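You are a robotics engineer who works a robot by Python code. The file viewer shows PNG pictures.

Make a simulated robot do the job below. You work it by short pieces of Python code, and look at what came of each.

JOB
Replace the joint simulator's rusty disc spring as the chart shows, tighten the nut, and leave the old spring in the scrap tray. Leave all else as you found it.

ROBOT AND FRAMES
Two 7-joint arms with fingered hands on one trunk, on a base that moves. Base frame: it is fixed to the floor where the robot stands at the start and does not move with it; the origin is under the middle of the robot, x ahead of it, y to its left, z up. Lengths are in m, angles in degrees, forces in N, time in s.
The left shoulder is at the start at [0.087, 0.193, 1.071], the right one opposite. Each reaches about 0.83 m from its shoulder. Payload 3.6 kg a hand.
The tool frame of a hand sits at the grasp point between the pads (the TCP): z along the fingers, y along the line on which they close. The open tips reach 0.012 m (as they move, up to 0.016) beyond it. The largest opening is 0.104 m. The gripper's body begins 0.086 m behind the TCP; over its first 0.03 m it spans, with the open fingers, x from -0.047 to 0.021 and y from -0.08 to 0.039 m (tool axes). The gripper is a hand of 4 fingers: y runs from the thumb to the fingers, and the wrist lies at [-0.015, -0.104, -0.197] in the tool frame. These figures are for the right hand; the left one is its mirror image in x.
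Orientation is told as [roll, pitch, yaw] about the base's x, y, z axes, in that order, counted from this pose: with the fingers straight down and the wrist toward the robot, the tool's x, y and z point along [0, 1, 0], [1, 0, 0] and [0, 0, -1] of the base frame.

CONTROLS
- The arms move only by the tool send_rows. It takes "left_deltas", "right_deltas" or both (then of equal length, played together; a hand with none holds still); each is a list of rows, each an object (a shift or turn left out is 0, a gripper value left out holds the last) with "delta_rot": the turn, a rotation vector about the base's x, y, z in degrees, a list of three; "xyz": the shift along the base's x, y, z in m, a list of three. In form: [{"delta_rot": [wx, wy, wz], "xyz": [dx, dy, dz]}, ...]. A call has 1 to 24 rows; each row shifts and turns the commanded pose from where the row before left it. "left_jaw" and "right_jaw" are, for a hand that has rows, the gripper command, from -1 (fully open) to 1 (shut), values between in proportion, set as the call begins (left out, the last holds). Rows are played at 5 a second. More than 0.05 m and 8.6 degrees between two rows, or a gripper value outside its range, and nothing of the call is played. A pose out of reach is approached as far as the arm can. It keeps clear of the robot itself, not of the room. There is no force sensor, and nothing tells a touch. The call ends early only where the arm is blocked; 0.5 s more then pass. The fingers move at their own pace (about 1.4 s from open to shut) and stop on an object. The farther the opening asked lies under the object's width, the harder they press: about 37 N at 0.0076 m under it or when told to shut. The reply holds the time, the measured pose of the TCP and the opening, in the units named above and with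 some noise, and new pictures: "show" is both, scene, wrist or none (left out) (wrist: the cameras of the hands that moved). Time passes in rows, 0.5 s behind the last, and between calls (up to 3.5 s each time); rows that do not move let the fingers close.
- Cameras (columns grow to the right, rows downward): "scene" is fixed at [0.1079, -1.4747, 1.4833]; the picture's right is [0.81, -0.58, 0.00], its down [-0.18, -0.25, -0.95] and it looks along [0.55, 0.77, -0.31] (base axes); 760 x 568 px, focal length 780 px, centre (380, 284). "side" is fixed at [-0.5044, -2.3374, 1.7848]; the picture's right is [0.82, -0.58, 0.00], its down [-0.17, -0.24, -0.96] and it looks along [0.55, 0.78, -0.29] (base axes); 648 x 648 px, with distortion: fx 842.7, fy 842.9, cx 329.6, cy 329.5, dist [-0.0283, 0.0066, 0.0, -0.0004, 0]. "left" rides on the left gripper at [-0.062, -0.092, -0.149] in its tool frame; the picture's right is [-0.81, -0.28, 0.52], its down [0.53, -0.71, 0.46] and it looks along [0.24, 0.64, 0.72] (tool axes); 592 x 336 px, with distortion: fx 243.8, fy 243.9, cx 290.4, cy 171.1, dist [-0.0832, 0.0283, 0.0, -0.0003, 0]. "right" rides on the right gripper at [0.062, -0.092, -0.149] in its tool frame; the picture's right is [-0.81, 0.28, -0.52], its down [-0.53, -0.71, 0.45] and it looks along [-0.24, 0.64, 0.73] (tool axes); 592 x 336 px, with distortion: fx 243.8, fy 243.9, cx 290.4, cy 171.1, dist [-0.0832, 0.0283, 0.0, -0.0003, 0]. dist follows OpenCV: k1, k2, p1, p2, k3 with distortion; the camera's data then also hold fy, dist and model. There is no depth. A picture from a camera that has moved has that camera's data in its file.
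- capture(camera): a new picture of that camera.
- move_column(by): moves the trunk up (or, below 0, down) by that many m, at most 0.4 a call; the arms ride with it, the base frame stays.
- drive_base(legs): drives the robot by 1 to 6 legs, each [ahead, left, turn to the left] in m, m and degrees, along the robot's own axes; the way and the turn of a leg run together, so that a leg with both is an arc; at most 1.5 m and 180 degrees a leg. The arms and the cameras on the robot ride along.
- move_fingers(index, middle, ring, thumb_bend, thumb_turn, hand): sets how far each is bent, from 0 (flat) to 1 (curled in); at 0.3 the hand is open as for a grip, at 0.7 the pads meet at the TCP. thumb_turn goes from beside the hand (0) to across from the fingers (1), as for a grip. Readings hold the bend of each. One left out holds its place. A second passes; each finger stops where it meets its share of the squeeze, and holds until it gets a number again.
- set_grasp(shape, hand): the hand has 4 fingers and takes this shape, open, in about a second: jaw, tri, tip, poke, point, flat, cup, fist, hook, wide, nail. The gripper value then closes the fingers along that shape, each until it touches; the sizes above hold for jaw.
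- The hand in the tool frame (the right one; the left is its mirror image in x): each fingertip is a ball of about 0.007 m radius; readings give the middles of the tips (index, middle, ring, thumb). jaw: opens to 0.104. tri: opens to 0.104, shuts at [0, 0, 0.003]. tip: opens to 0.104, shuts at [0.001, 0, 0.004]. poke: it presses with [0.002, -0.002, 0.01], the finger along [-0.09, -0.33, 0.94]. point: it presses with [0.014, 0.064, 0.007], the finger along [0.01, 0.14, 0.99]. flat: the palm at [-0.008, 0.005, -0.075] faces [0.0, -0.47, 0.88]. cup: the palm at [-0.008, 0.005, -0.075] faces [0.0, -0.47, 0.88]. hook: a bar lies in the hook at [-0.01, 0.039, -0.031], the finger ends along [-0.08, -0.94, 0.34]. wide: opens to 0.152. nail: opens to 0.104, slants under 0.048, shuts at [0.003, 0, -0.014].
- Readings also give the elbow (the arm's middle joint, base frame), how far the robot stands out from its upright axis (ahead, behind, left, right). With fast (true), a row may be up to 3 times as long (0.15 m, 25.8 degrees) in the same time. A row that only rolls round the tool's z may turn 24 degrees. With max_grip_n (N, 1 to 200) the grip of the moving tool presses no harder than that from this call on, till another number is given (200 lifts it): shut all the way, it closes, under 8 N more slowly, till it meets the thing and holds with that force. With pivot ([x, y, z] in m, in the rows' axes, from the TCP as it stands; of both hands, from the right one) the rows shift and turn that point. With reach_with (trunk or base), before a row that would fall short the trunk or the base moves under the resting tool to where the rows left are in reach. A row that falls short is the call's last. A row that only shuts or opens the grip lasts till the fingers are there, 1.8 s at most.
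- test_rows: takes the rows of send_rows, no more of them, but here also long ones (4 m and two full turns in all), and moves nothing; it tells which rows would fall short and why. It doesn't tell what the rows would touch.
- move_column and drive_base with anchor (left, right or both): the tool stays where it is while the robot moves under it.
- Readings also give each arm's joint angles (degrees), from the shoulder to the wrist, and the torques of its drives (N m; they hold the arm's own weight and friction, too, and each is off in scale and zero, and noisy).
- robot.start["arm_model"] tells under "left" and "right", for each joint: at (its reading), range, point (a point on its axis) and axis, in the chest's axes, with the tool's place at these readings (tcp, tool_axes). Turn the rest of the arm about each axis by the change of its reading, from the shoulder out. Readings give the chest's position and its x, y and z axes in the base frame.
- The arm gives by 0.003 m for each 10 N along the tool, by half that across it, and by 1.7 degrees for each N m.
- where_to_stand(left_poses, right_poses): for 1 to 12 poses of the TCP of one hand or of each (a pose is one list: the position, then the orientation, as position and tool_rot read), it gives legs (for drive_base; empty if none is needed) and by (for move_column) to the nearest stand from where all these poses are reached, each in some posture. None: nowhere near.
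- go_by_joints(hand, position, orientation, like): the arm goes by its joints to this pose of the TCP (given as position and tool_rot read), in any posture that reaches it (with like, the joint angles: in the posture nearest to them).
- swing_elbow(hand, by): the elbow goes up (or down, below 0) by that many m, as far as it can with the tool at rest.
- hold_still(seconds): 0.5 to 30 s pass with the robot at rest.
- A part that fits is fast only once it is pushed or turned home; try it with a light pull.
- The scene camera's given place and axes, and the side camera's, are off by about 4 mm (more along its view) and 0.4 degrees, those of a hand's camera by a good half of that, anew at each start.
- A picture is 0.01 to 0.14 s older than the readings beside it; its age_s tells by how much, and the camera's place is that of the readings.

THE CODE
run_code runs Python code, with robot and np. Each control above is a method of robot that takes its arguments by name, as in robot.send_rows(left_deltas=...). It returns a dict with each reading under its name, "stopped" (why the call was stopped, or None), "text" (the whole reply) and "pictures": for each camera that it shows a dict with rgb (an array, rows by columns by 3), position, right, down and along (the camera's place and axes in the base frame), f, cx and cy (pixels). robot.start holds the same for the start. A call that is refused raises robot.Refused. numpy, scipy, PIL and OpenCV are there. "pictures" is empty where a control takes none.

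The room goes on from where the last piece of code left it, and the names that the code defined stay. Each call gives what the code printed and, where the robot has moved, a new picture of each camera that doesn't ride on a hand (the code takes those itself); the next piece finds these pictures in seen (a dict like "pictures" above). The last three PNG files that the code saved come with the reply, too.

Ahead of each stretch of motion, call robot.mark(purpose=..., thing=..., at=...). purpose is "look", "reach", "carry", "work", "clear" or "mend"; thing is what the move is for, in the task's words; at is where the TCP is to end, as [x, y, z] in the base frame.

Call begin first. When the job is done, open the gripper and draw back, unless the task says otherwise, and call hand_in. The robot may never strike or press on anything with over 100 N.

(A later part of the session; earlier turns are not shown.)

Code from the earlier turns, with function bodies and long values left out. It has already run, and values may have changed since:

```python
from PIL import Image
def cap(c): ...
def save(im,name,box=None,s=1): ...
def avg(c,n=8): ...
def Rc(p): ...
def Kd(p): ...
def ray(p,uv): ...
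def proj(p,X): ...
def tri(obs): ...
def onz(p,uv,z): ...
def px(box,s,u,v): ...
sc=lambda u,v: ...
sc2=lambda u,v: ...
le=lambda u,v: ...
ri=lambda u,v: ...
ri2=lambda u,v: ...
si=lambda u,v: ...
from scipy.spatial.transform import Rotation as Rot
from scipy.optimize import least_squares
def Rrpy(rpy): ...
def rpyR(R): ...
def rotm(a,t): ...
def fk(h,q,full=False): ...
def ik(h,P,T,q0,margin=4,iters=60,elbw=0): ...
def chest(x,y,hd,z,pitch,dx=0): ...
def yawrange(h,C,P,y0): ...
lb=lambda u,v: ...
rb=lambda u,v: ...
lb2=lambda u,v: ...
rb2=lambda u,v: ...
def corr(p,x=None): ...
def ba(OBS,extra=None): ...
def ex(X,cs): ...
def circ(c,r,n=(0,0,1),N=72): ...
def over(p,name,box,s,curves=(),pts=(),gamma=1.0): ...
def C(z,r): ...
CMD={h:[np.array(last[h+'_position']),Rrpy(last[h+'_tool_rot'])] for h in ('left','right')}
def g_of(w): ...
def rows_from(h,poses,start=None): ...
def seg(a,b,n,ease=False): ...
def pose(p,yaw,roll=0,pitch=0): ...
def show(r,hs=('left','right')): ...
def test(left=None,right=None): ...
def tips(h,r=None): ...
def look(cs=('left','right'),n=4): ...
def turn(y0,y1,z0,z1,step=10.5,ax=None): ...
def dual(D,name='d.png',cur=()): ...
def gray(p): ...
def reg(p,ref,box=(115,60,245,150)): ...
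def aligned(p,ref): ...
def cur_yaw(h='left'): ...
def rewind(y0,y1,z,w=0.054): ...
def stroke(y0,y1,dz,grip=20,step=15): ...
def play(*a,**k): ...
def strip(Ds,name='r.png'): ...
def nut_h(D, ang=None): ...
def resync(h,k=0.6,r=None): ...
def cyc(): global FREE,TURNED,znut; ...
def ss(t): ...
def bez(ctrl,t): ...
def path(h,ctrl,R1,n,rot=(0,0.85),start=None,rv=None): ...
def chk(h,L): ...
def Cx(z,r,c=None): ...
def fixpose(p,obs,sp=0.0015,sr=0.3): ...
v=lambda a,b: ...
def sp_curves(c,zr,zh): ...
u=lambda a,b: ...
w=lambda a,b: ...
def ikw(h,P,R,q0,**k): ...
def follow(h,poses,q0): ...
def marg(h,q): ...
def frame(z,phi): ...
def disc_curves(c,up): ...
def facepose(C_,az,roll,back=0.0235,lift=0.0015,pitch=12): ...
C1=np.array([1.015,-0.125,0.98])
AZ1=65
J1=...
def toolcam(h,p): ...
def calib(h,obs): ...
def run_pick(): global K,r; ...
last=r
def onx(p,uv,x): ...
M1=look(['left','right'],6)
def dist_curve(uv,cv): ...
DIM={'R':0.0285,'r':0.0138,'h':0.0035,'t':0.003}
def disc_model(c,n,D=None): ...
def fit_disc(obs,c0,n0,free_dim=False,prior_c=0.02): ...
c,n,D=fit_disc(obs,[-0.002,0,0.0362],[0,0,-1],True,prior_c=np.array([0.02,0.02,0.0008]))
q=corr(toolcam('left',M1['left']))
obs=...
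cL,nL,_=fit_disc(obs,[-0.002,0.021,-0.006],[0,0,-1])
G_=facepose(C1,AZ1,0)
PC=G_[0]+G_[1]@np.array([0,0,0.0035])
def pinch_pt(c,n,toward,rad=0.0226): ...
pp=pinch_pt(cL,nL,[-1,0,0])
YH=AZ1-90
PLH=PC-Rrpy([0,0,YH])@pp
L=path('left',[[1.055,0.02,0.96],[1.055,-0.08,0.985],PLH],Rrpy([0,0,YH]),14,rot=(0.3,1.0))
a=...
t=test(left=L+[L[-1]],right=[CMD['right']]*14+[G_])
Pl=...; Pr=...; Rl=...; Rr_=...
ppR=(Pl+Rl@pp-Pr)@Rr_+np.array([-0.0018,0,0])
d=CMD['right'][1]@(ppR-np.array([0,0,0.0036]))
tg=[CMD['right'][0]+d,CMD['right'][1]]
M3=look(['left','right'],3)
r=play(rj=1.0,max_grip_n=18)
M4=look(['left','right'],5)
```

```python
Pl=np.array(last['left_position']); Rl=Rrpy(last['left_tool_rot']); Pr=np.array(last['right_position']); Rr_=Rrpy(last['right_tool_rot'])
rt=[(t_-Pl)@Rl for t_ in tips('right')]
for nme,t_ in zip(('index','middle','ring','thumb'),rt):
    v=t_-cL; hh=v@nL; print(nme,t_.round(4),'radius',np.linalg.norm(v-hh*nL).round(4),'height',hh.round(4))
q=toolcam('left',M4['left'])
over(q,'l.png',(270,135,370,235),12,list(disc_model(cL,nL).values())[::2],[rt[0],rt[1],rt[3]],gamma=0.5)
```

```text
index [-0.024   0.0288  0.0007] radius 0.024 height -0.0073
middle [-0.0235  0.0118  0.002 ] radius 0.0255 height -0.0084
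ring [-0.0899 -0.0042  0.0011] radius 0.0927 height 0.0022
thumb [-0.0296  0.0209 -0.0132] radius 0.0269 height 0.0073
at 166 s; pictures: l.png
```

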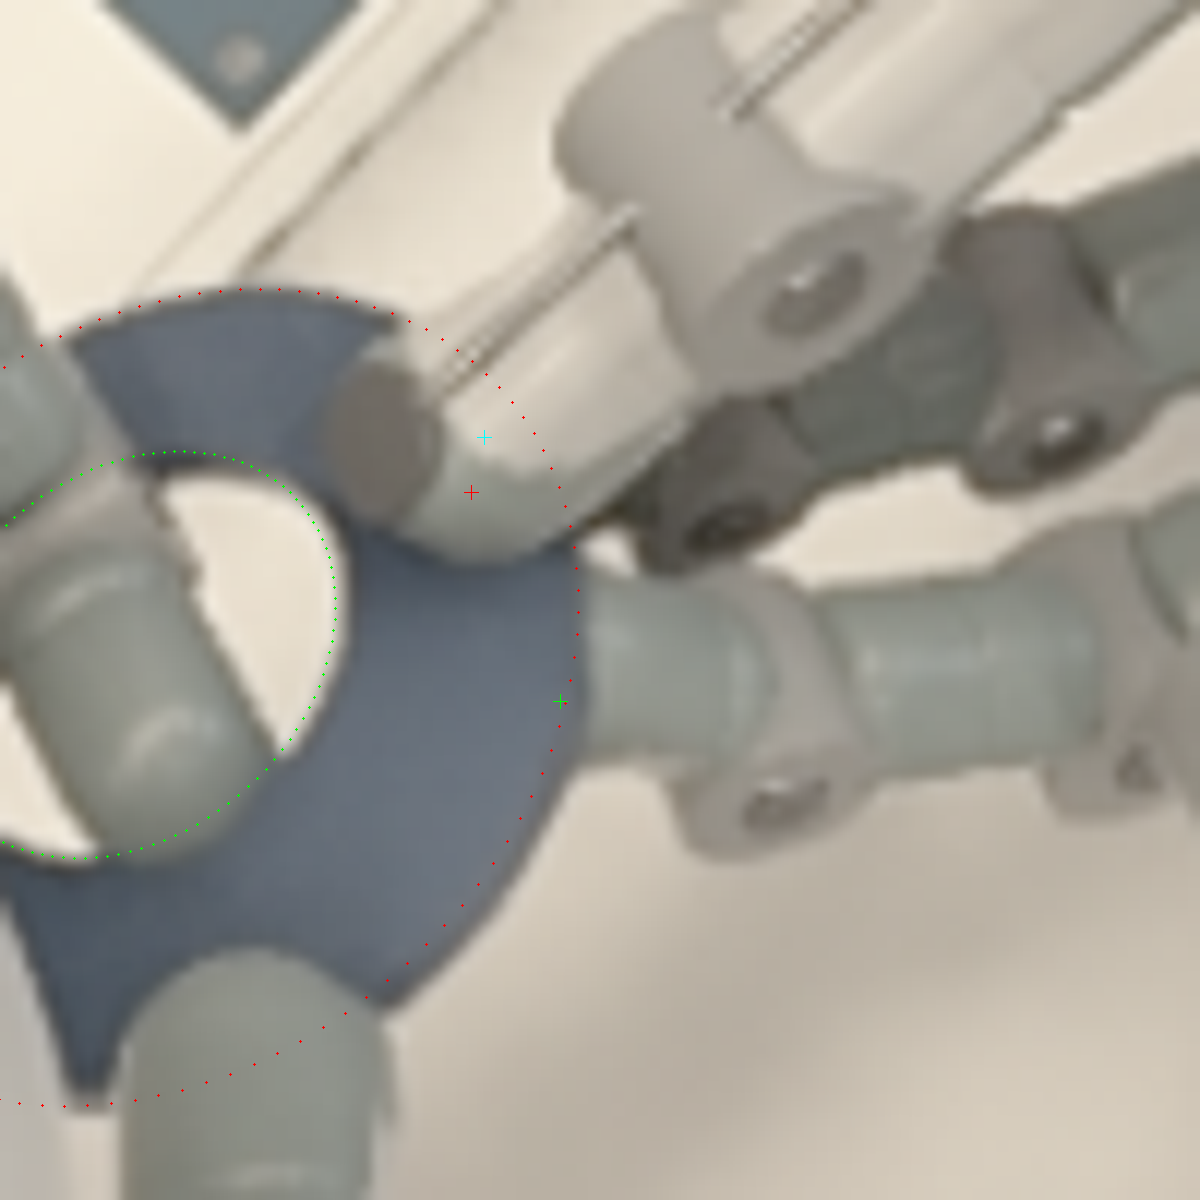

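```python
tg=[CMD['right'][0]+CMD['right'][1]@np.array([0.0015,-0.0003,0.0045]),CMD['right'][1]]
r=play(right=[CMD['right']]+seg(CMD['right'],tg,2),rj=g_of(0.010),quiet=True)
r=play(rj=1.0,max_grip_n=16); M5=look(['left','right'],5)
Pl=np.array(last['left_position']); Rl=Rrpy(last['left_tool_rot']); Pr=np.array(last['right_position']); Rr_=Rrpy(last['right_tool_rot'])
rt=[(t_-Pl)@Rl for t_ in tips('right')]
for nme,t_ in zip(('index','middle','ring','thumb'),rt):
    v=t_-cL; hh=v@nL; print(nme,t_.round(4),'radius',np.linalg.norm(v-hh*nL).round(4),'height',hh.round(4))
over(toolcam('left',M5['left']),'l.png',(270,135,370,235),10,list(disc_model(cL,nL).values())[::2],[rt[0],rt[1],rt[3]],gamma=0.5)
```

```text
t 168.1 stopped None
right [1.0043, -0.1464, 0.9842] [179.3, 77.8, 64.1] w 0.0008 | err mm [-3.3 -0.9  0.2] deg [ 0.1 -0.2 -0.2]
   tips [[0.0087, 0.0067, 0.0039], [-0.0086, 0.0056, 0.0039], [-0.0253, -0.0078, -0.0583], [0.0, -0.0081, 0.0027]] bend [0.7, 0.7, 0.97, 0.68, 1.0]
   q [82.0, 43.7, -72.4, 89.5, -60.3, 33.7, -60.7] tau [15.42, 2.67, 6.23, 2.69, 0.45, -0.43, -0.09] elb [0.652, -0.48, 1.0833]
index [-0.0212  0.0304 -0.0011] radius 0.0215 height -0.006
middle [-0.0213  0.0131 -0.0022] radius 0.0225 height -0.0046
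ring [-0.0848 -0.004  -0.0023] radius 0.0873 height 0.0048
thumb [-0.0254  0.0217 -0.0153] radius 0.0224 height 0.0088
at 168 s; pictures: scene, side, l.png
```

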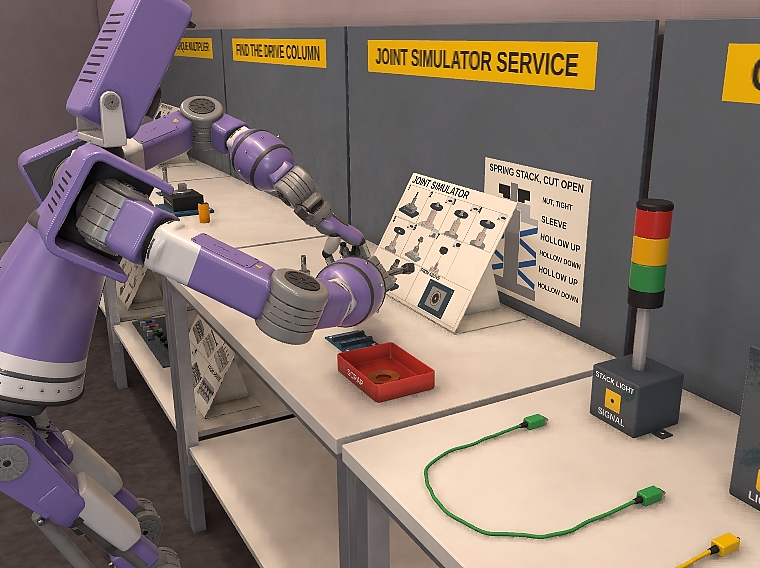

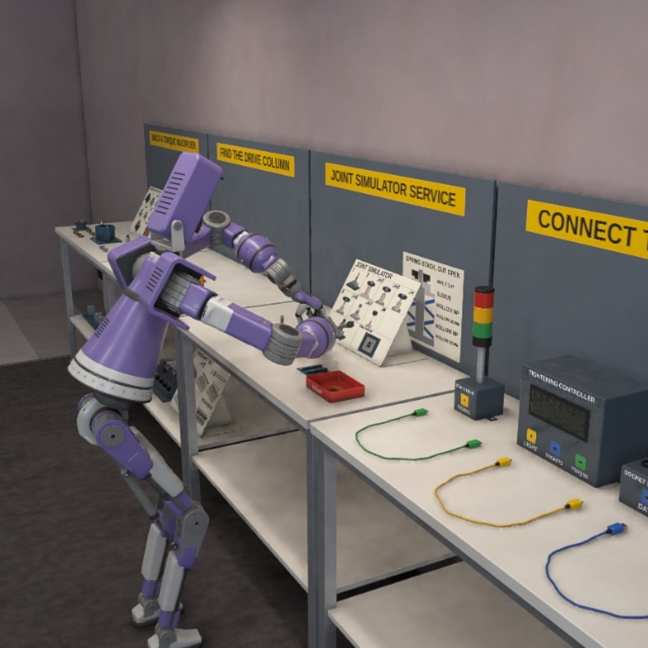

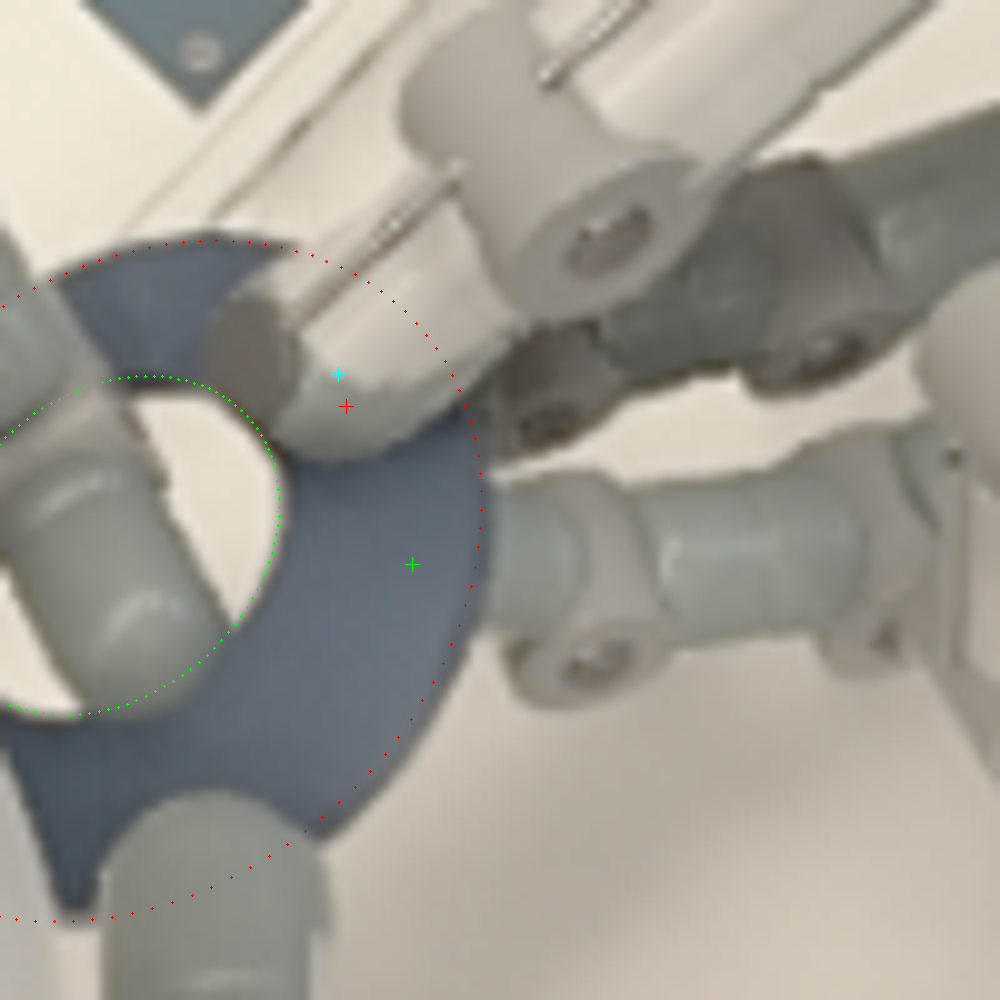

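```python
p0=CMD['left'][0].copy()
robot.mark(purpose='clear',thing='new disc spring',at=(p0+[0,0,0.04]).tolist())
r=play(left=[CMD['left']]+[pose(p0+[0,0,dz],YH) for dz in (0.003,0.008,0.016,0.028,0.04)],lj=g_of(0.0255)); show(r,['right'])
M6=look(['left','right'],6)
over(M6['left'],'l.png',(280,150,400,290),9,gamma=0.55)
over(M6['right'],'r.png',(225,175,325,275),11,gamma=0.55)
```

```text
t 170.6 stopped None
left [0.9949, -0.1107, 1.0178] [0.1, -0.3, -24.8] w 0.0257 | err mm [-1.1  0.7  2.6] deg [-0.  -0.3  0.2]
   tips [[-0.0017, 0.0198, -0.0146], [0.0091, -0.0038, -0.0476], [0.0244, -0.0075, -0.0565], [-0.0034, -0.0205, -0.015]] bend [0.71, 0.93, 0.95, 0.5, 1.0]
   q [137.3, 25.3, -120.7, 101.2, 70.0, -48.0, 70.6] tau [14.07, 0.22, 6.91, -0.81, -0.34, 0.14, -0.03] elb [0.8083, 0.1978, 1.3189]
t 170.6 stopped None
right [1.0046, -0.146, 0.9841] [179.3, 77.9, 64.1] w 0.0 | err mm [-3.  -0.5  0.1] deg [ 0.  -0.2 -0.2]
   tips [[0.0085, 0.0047, 0.0046], [-0.0086, 0.0056, 0.0039], [-0.0248, -0.0046, -0.0658], [0.0016, -0.0094, 0.0013]] bend [0.7, 0.7, 1.0, 0.68, 1.0]
   q [80.9, 43.1, -72.3, 88.3, -59.9, 33.8, -61.9] tau [15.62, 2.9, 6.34, 3.61, 0.56, -0.48, -0.05] elb [0.6544, -0.4771, 1.0876]
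at 171 s; pictures: scene, side, l.png, r.png
```

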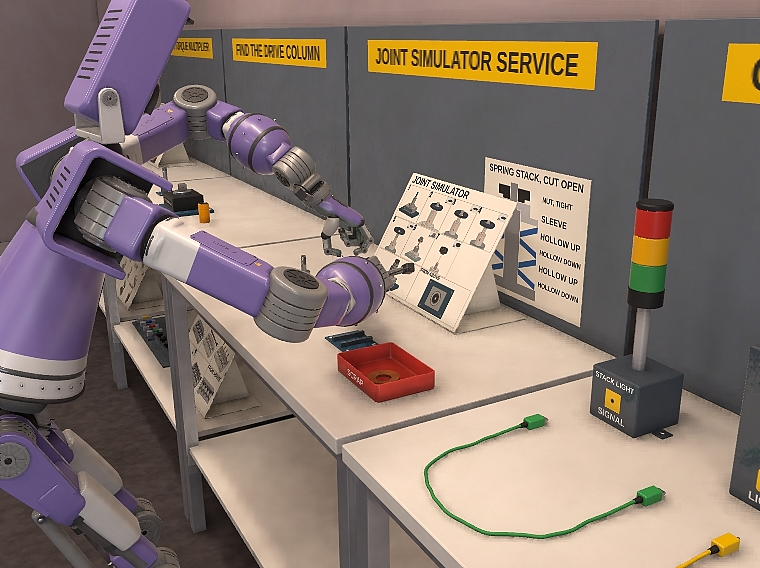

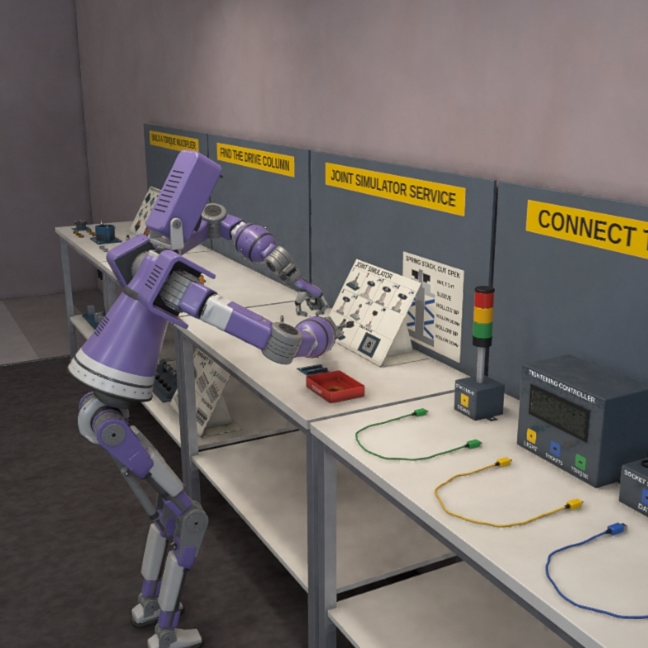

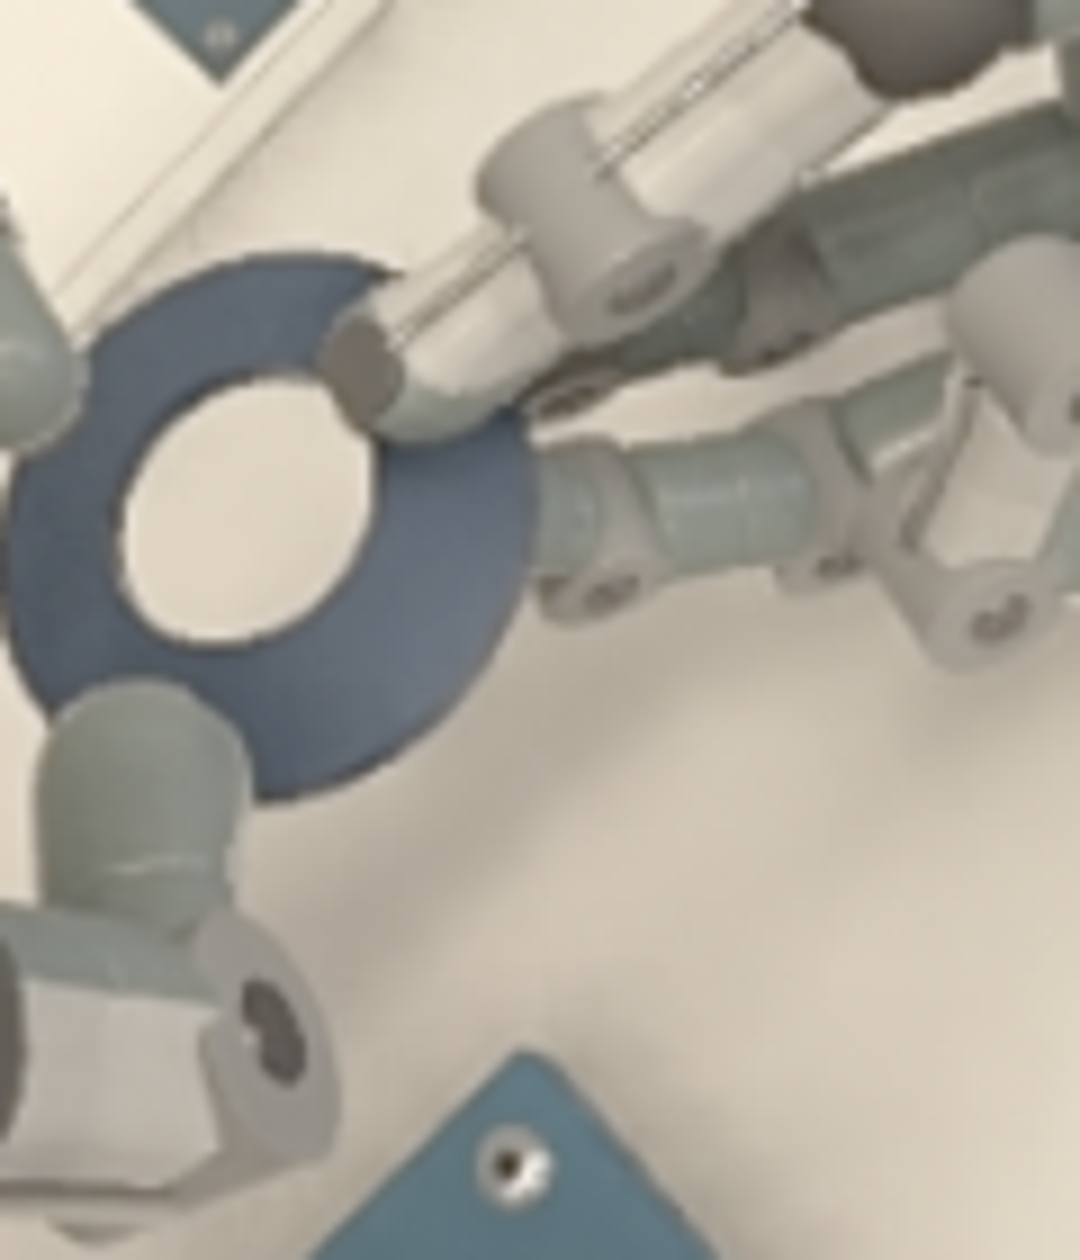

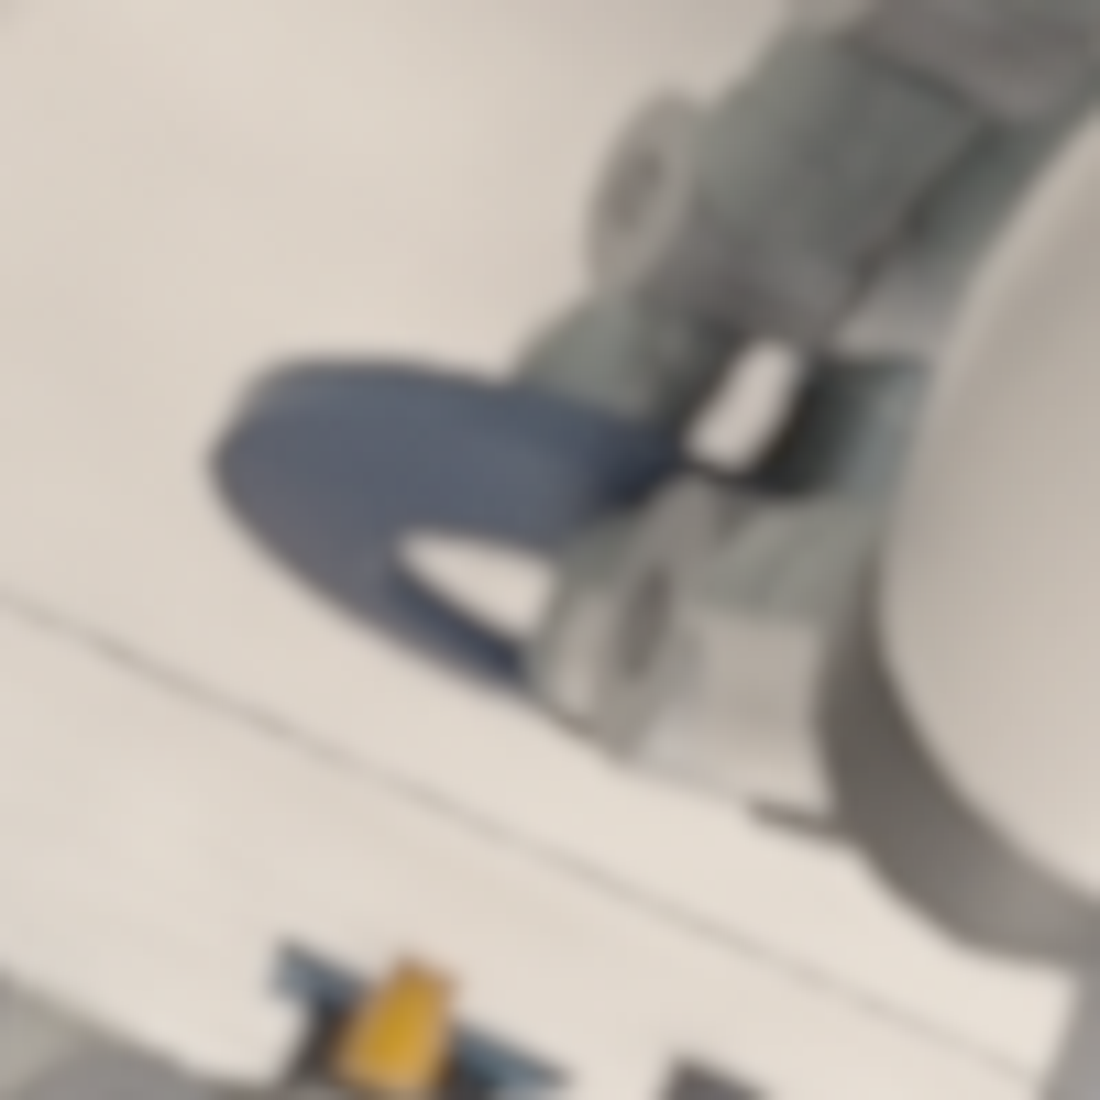

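```python
def cam_in(frame_h,cam_h,p,r=None):
    r=r or last; q=corr(toolcam(cam_h,p))
    if frame_h!=cam_h:
        Pa=np.array(r[cam_h+'_position']); Ra=Rrpy(r[cam_h+'_tool_rot']); Pb=np.array(r[frame_h+'_position']); Rb=Rrpy(r[frame_h+'_tool_rot'])
        q['position']=Rb.T@(Pa+Ra@q['position']-Pb)
        for k in ('right','down','along'): q[k]=Rb.T@Ra@q[k]
    q['name']='none'; return q
ql=cam_in('right','left',M6['left']); qr_=cam_in('right','right',M6['right'])
a=lambda L_:[px((280,150),9,*u) for u in L_]; b=lambda L_:[px((225,175),11,*u) for u in L_]
obsL=[(ql,'oc',a([(100,328),(190,272),(300,250),(385,268),(5,520),(10,630),(45,715),(530,520),(500,630),(420,735),(330,785)])),
     (ql,'oh',a([(538,480),(515,620),(430,740),(300,800)])),
     (ql,'ic',a([(373,470),(355,550),(295,620),(220,645),(150,625),(108,540),(140,440),(210,378)])),
     (ql,'ih',a([(122,530),(155,440),(225,388),(290,376)]))]
obsR=[(qr_,'oh',b([(260,368),(340,352),(440,362),(510,380)])),(qr_,'oc',b([(210,465),(240,530),(330,605),(430,660),(510,695)])),(qr_,'ic',b([(450,532),(530,543),(385,550)])),(qr_,'ih',b([(440,600),(500,635)]))]
c1,n1,_=fit_disc(obsL,[0,0,0.025],[0,-1,0]); c2,n2,_=fit_disc(obsL+obsR,c1,n1)
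cR,nR=c2,n2
Image.fromarray(np.hstack([over(ql,None,(270,160,350,250),9,list(disc_model(cR,nR).values()),gamma=0.55),over(qr_,None,(225,180,325,270),9,list(disc_model(cR,nR).values()),last['right_fingertips'],gamma=0.55)])).save('l.png')
print('world normal',Rrpy(last['right_tool_rot'])@nR)
```

```text
c [0.0011 0.0036 0.0245] n [-0.071 -0.983  0.171] rms 0.46 
c [-0.0001  0.0014  0.0243] n [-0.032 -0.991  0.129] rms 0.56 
world normal [-0.06622383 -0.0594251   0.99603367]
at 171 s; pictures: l.png
```

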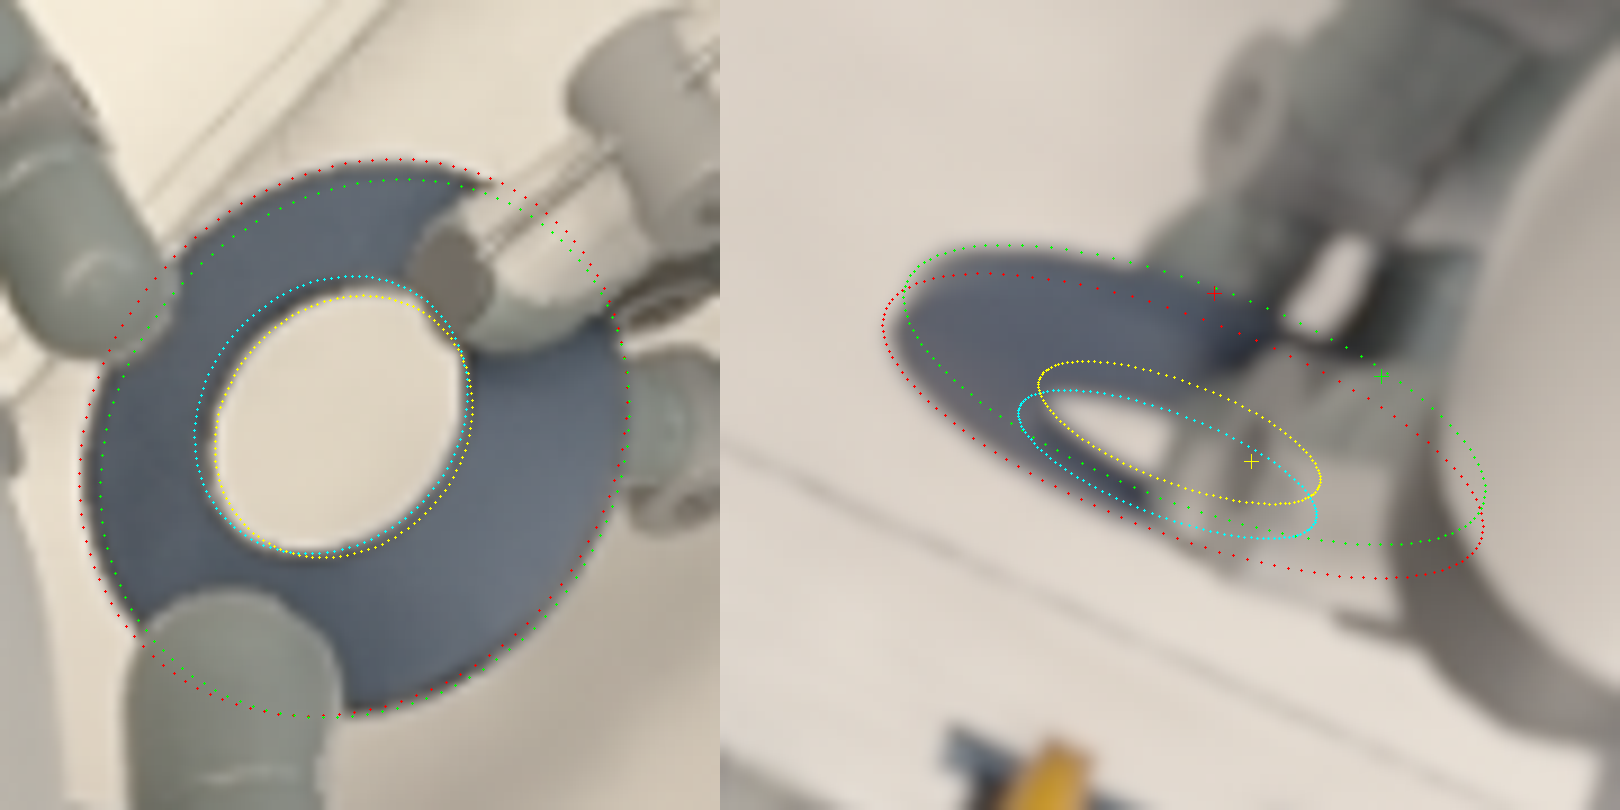

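```python
DIM.update(R=0.0287,r=0.0140)
C2=np.array([0.9497,-0.0003,1.075]); AZ2=70
Pa,Ra=CMD['right'][0].copy(),CMD['right'][1].copy()
Ca=Pa+Ra@cR
# leveling correction, then roll about the level radial axis
nw=Ra@nR; lev=np.cross(nw,[0,0,1]); lev=lev/np.linalg.norm(lev)*np.arccos(nw[2])
R1=Rot.from_rotvec(lev).as_matrix()@Ra; rad=R1@cR; rad[2]=0; rad/=np.linalg.norm(rad); az0=np.degrees(np.arctan2(rad[1],rad[0])); print(az0)
n=24; wv=np.ones(n); wv[0]=wv[-1]=0.5; wv[1]=wv[-2]=0.85; T=np.cumsum(wv)/wv.sum()
Rr=[];L=[]; Pl0=CMD['left'][0].copy(); YL2=AZ2-90; PLup=C2+[0,0,0.06]
for i,t in enumerate(T):
    R=rotm([0,0,1],np.radians((AZ2-az0)*t))@rotm(rad,np.radians(180*t))@Rot.from_rotvec(lev*t).as_matrix()@Ra
    cc=Ca+(C2-Ca)*np.array([ss((t-0.15)/0.85),ss((t-0.15)/0.85),ss(t/0.7)])
    Rr.append([cc-R@cR,R])
    L.append(pose(Pl0+(PLup-Pl0)*np.array([ss(t/0.8),ss(t/0.8),ss(t/0.45)]),YH+(YL2-YH)*t))
chk('right',Rr); chk('left',L)
for a_,b_ in list(zip(Rr,L))[::3]+[(Rr[-1],L[-1])]:
    print('disc',(a_[0]+a_[1]@cR).round(3),'wrist',(a_[0]+a_[1]@[-0.015,-0.104,-0.197]).round(3),'cam',(a_[0]+a_[1]@[0.062,-0.092,-0.149]).round(3),'left',b_[0].round(3))
t=test(left=L,right=Rr)
if 'every row' in t:
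    robot.mark(purpose='carry',thing='new disc spring',at=Rr[-1][0].tolist())
    r=play(left=L,right=Rr)
    r=robot.set_grasp(shape='tri',hand='left'); last=r; show(r)
    M7=look(['left','right','scene'],6)
    ql=cam_in('right','left',M7['left']); qr_=cam_in('right','right',M7['right'])
    over(ql,'l.png',(270,160,410,300),8,list(disc_model(cR,nR).values())[1::2],gamma=0.55)
    over(qr_,'r.png',(225,175,325,275),11,list(disc_model(cR,nR).values())[::2],gamma=0.55)
```

```text
65.08607830959058
max step 0.0127 8.02 24
max step 0.0192 0.22 24
disc [ 1.018 -0.124  0.988] wrist [ 0.908 -0.335  1.046] cam [ 0.998 -0.323  1.039] left [ 0.996 -0.111  1.016]
disc [ 1.018 -0.124  0.998] wrist [ 0.933 -0.346  1.058] cam [ 1.015 -0.329  1.021] left [ 0.992 -0.101  1.045]
disc [ 1.013 -0.116  1.018] wrist [ 0.954 -0.349  1.07 ] cam [ 1.017 -0.322  1.008] left [ 0.983 -0.08   1.097]
disc [ 1.002 -0.096  1.043] wrist [ 0.964 -0.336  1.074] cam [ 0.999 -0.298  0.999] left [ 0.972 -0.053  1.133]
disc [ 0.987 -0.069  1.064] wrist [ 0.962 -0.313  1.069] cam [ 0.966 -0.261  0.993] left [ 0.961 -0.027  1.135]
disc [ 0.972 -0.04   1.075] wrist [ 0.948 -0.283  1.05 ] cam [ 0.923 -0.221  0.987] left [ 0.953 -0.007  1.135]
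disc [ 0.959 -0.016  1.075] wrist [ 0.924 -0.254  1.023] cam [ 0.878 -0.184  0.985] left [ 0.95  -0.     1.135]
disc [ 0.951 -0.002  1.075] wrist [ 0.895 -0.23   1.003] cam [ 0.84  -0.158  0.997] left [ 0.95  -0.     1.135]
disc [ 0.95  -0.     1.075] wrist [ 0.882 -0.224  0.999] cam [ 0.827 -0.151  1.007] left [ 0.95  -0.     1.135]
every row is in reach
left fingertips at the last pose, as now bent (base frame): [[0.967, -0.01, 1.15], [0.948, 0.009, 1.184], [0.95, 0.025, 1.192], [0.928, 0.003, 1.151]]
right fingertips at the last pose, as now bent (base frame): [[0.933, -0.017, 1.081], [0.95, -0.023, 1.082], [0.941, -0.094, 1.079], [0.939, -0.023, 1.067]]
t 175.9 stopped None
left [0.9473, -0.002, 1.1355] [0.1, -0.2, -19.7] w 0.0257 | err mm [-2.4 -1.7  0.5] deg [ 0.  -0.2  0.3]
   tips [[-0.0017, 0.0198, -0.0146], [0.0091, -0.0038, -0.0476], [0.0244, -0.0075, -0.0565], [-0.0034, -0.0205, -0.015]] bend [0.71, 0.93, 0.95, 0.5, 1.0]
   q [150.4, 48.3, -110.3, 116.7, 82.9, -65.2, 59.3] tau [11.17, -1.68, 6.95, -1.26, -0.51, 0.33, 0.01] elb [0.7379, 0.3109, 1.337]
right [0.9409, -0.023, 1.0756] [13.3, -82.2, 57.3] w 0.0 | err mm [-0.5  0.2 -1.1] deg [-0.2  0.   0.3]
   tips [[0.0085, 0.0047, 0.0046], [-0.0086, 0.0056, 0.0039], [-0.0248, -0.0046, -0.0658], [0.0016, -0.0094, 0.0013]] bend [0.7, 0.7, 1.0, 0.68, 1.0]
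   q [72.6, 30.0, -69.6, 90.0, 22.5, 39.1, 39.9] tau [14.53, 0.83, 6.17, 4.03, 0.68, 0.97, -0.02] elb [0.669, -0.4169, 1.0318]
t 176.8 stopped None
left [0.9474, -0.002, 1.1355] [0.1, -0.2, -19.7] w 0.0997 | err mm [-2.3 -1.7  0.5] deg [ 0.  -0.2  0.3]
   tips [[-0.008, 0.0578, 0.0022], [0.0093, 0.0547, 0.0041], [0.0244, -0.0075, -0.0565], [-0.0013, -0.0578, 0.0023]] bend [0.31, 0.33, 0.95, 0.32, 0.97]
   q [150.4, 48.3, -110.3, 116.7, 82.9, -65.2, 59.3] tau [10.89, -2.03, 6.97, -1.2, -0.53, 0.42, 0.01] elb [0.7379, 0.3109, 1.337]
right [0.941, -0.023, 1.0756] [12.7, -82.3, 57.9] w 0.0 | err mm [-0.4  0.2 -1.1] deg [-0.2 -0.1  0.3]
   tips [[0.0085, 0.0047, 0.0046], [-0.0086, 0.0056, 0.0039], [-0.0248, -0.0046, -0.0658], [0.0016, -0.0094, 0.0013]] bend [0.7, 0.7, 1.0, 0.68, 1.0]
   q [72.6, 30.0, -69.6, 89.9, 22.4, 39.2, 39.8] tau [14.61, 0.44, 5.88, 4.19, 0.56, 0.94, -0.01] elb [0.669, -0.4169, 1.0318]
at 177 s; pictures: scene, side, l.png, r.png
```

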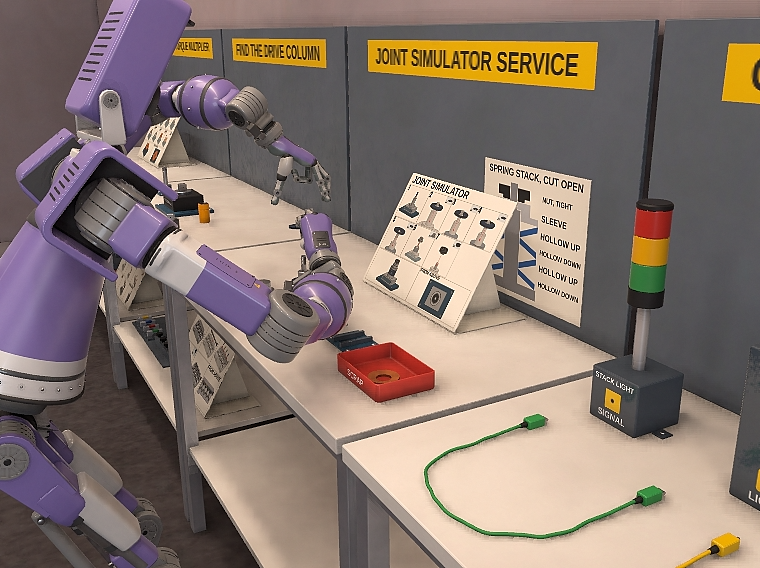

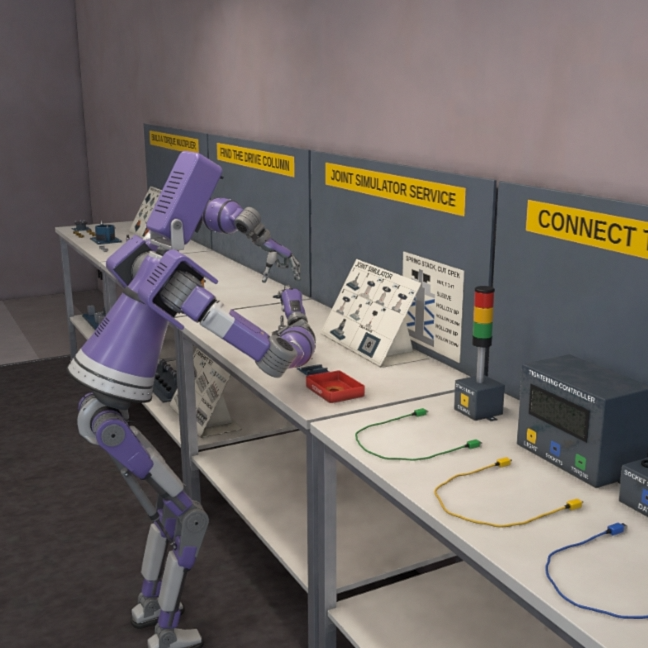

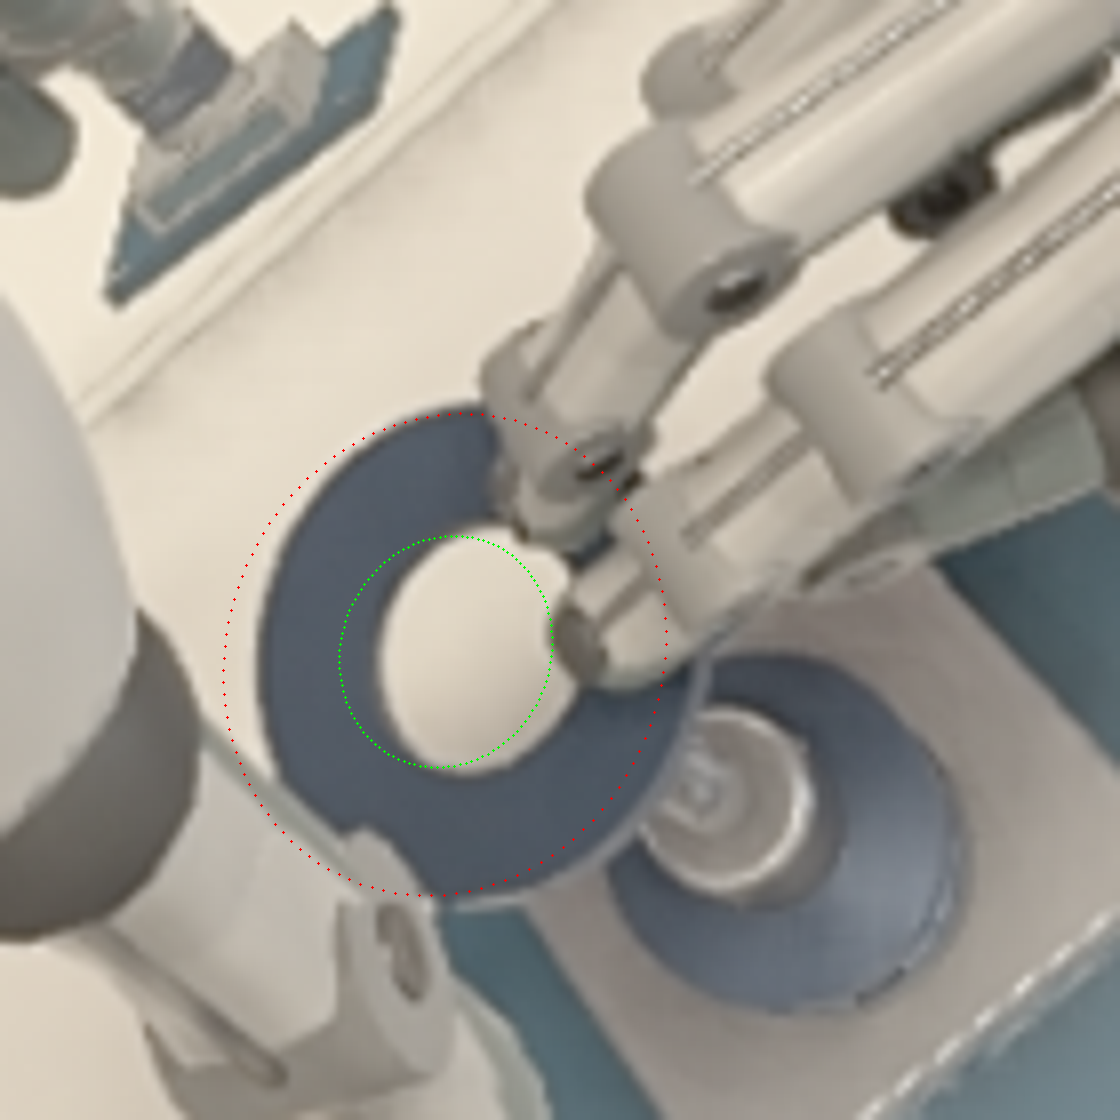

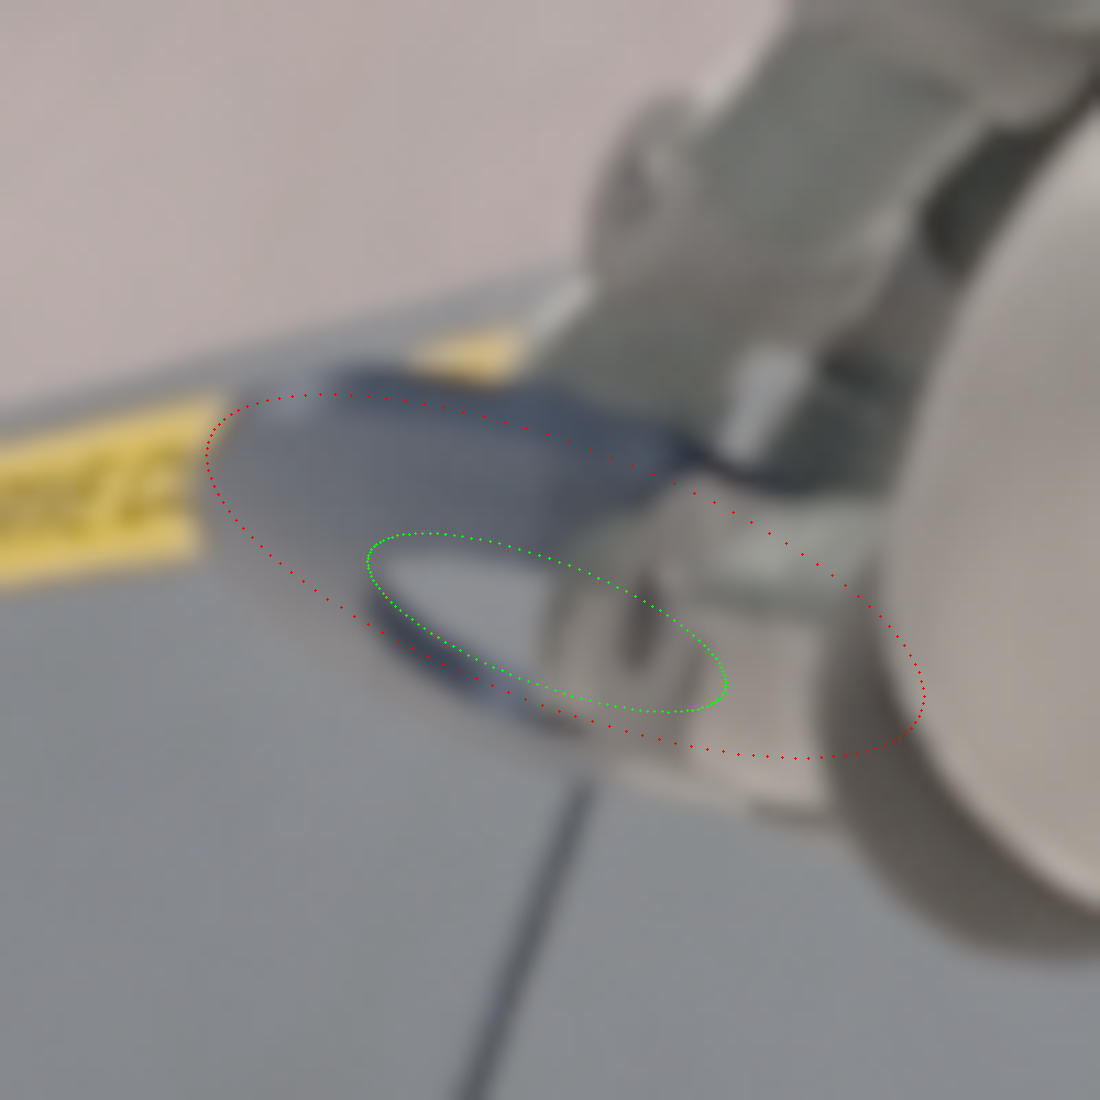

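```python
a=lambda L_:[px((270,160),8,*u) for u in L_]; b=lambda L_:[px((225,175),11,*u) for u in L_]
ql=cam_in('left','left',M7['left']); qr_=cam_in('right','right',M7['right'])
obsL=[(ql,'oh',a([(480,402),(420,410),(350,450),(290,525),(260,620),(260,720),(280,785),(480,893),(570,860),(645,790),(685,700)])),
      (ql,'oc',a([(712,680),(680,775),(610,855),(520,900)])),
      (ql,'ic',a([(480,525),(420,560),(385,620),(382,700)])),
      (ql,'ih',a([(420,758),(470,775),(530,755),(575,700)]))]
cl,nl,_=fit_disc(obsL,[0,0,0.06],[0,0,1])
Pl=np.array(last['left_position']); Rl=Rrpy(last['left_tool_rot']); Pr=np.array(last['right_position']); Rr_=Rrpy(last['right_tool_rot'])
print('left cam: world',Pl+Rl@cl,Rl@nl)
obsR=[(qr_,'oh',b([(260,380),(350,365),(450,378),(530,392)])),(qr_,'oc',b([(200,480),(215,550),(290,632),(400,700),(520,755)])),(qr_,'ic',b([(420,553),(480,555),(540,568),(365,595),(400,660),(480,705)])),(qr_,'ih',b([(400,600),(470,660),(530,690)]))]
cr,nr,_=fit_disc(obsR,[0,0,0.0243],nR,prior_c=0.002); print('right cam: world',Pr+Rr_@cr,Rr_@nr)
Image.fromarray(np.hstack([over(ql,None,(290,195,370,285),9,list(disc_model(cl,nl).values()),gamma=0.55),over(qr_,None,(225,180,325,270),9,list(disc_model(cr,nr).values()),gamma=0.55)])).save('l.png')
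save(255*(M7['right']['rgb']/255)**0.7,'r.png',None,2)
save(255*(M7['scene']['rgb']/255)**0.7,'a.png',(265,170,345,250),11)
```

```text
c [-0.0027 -0.0021  0.0571] n [-0.079 -0.01   0.997] rms 0.49 
left cam: world [ 0.94476731 -0.00380328  1.07837911] [-0.03218333 -0.07059883 -0.99698548]
c [-0.0003 -0.0009  0.0246] n [ 0.003 -0.999  0.05 ] rms 0.37 
right cam: world [ 0.94932684 -0.00016354  1.07144041] [-0.0570144  -0.06546438 -0.99622476]
at 177 s; pictures: l.png, r.png, a.png
```

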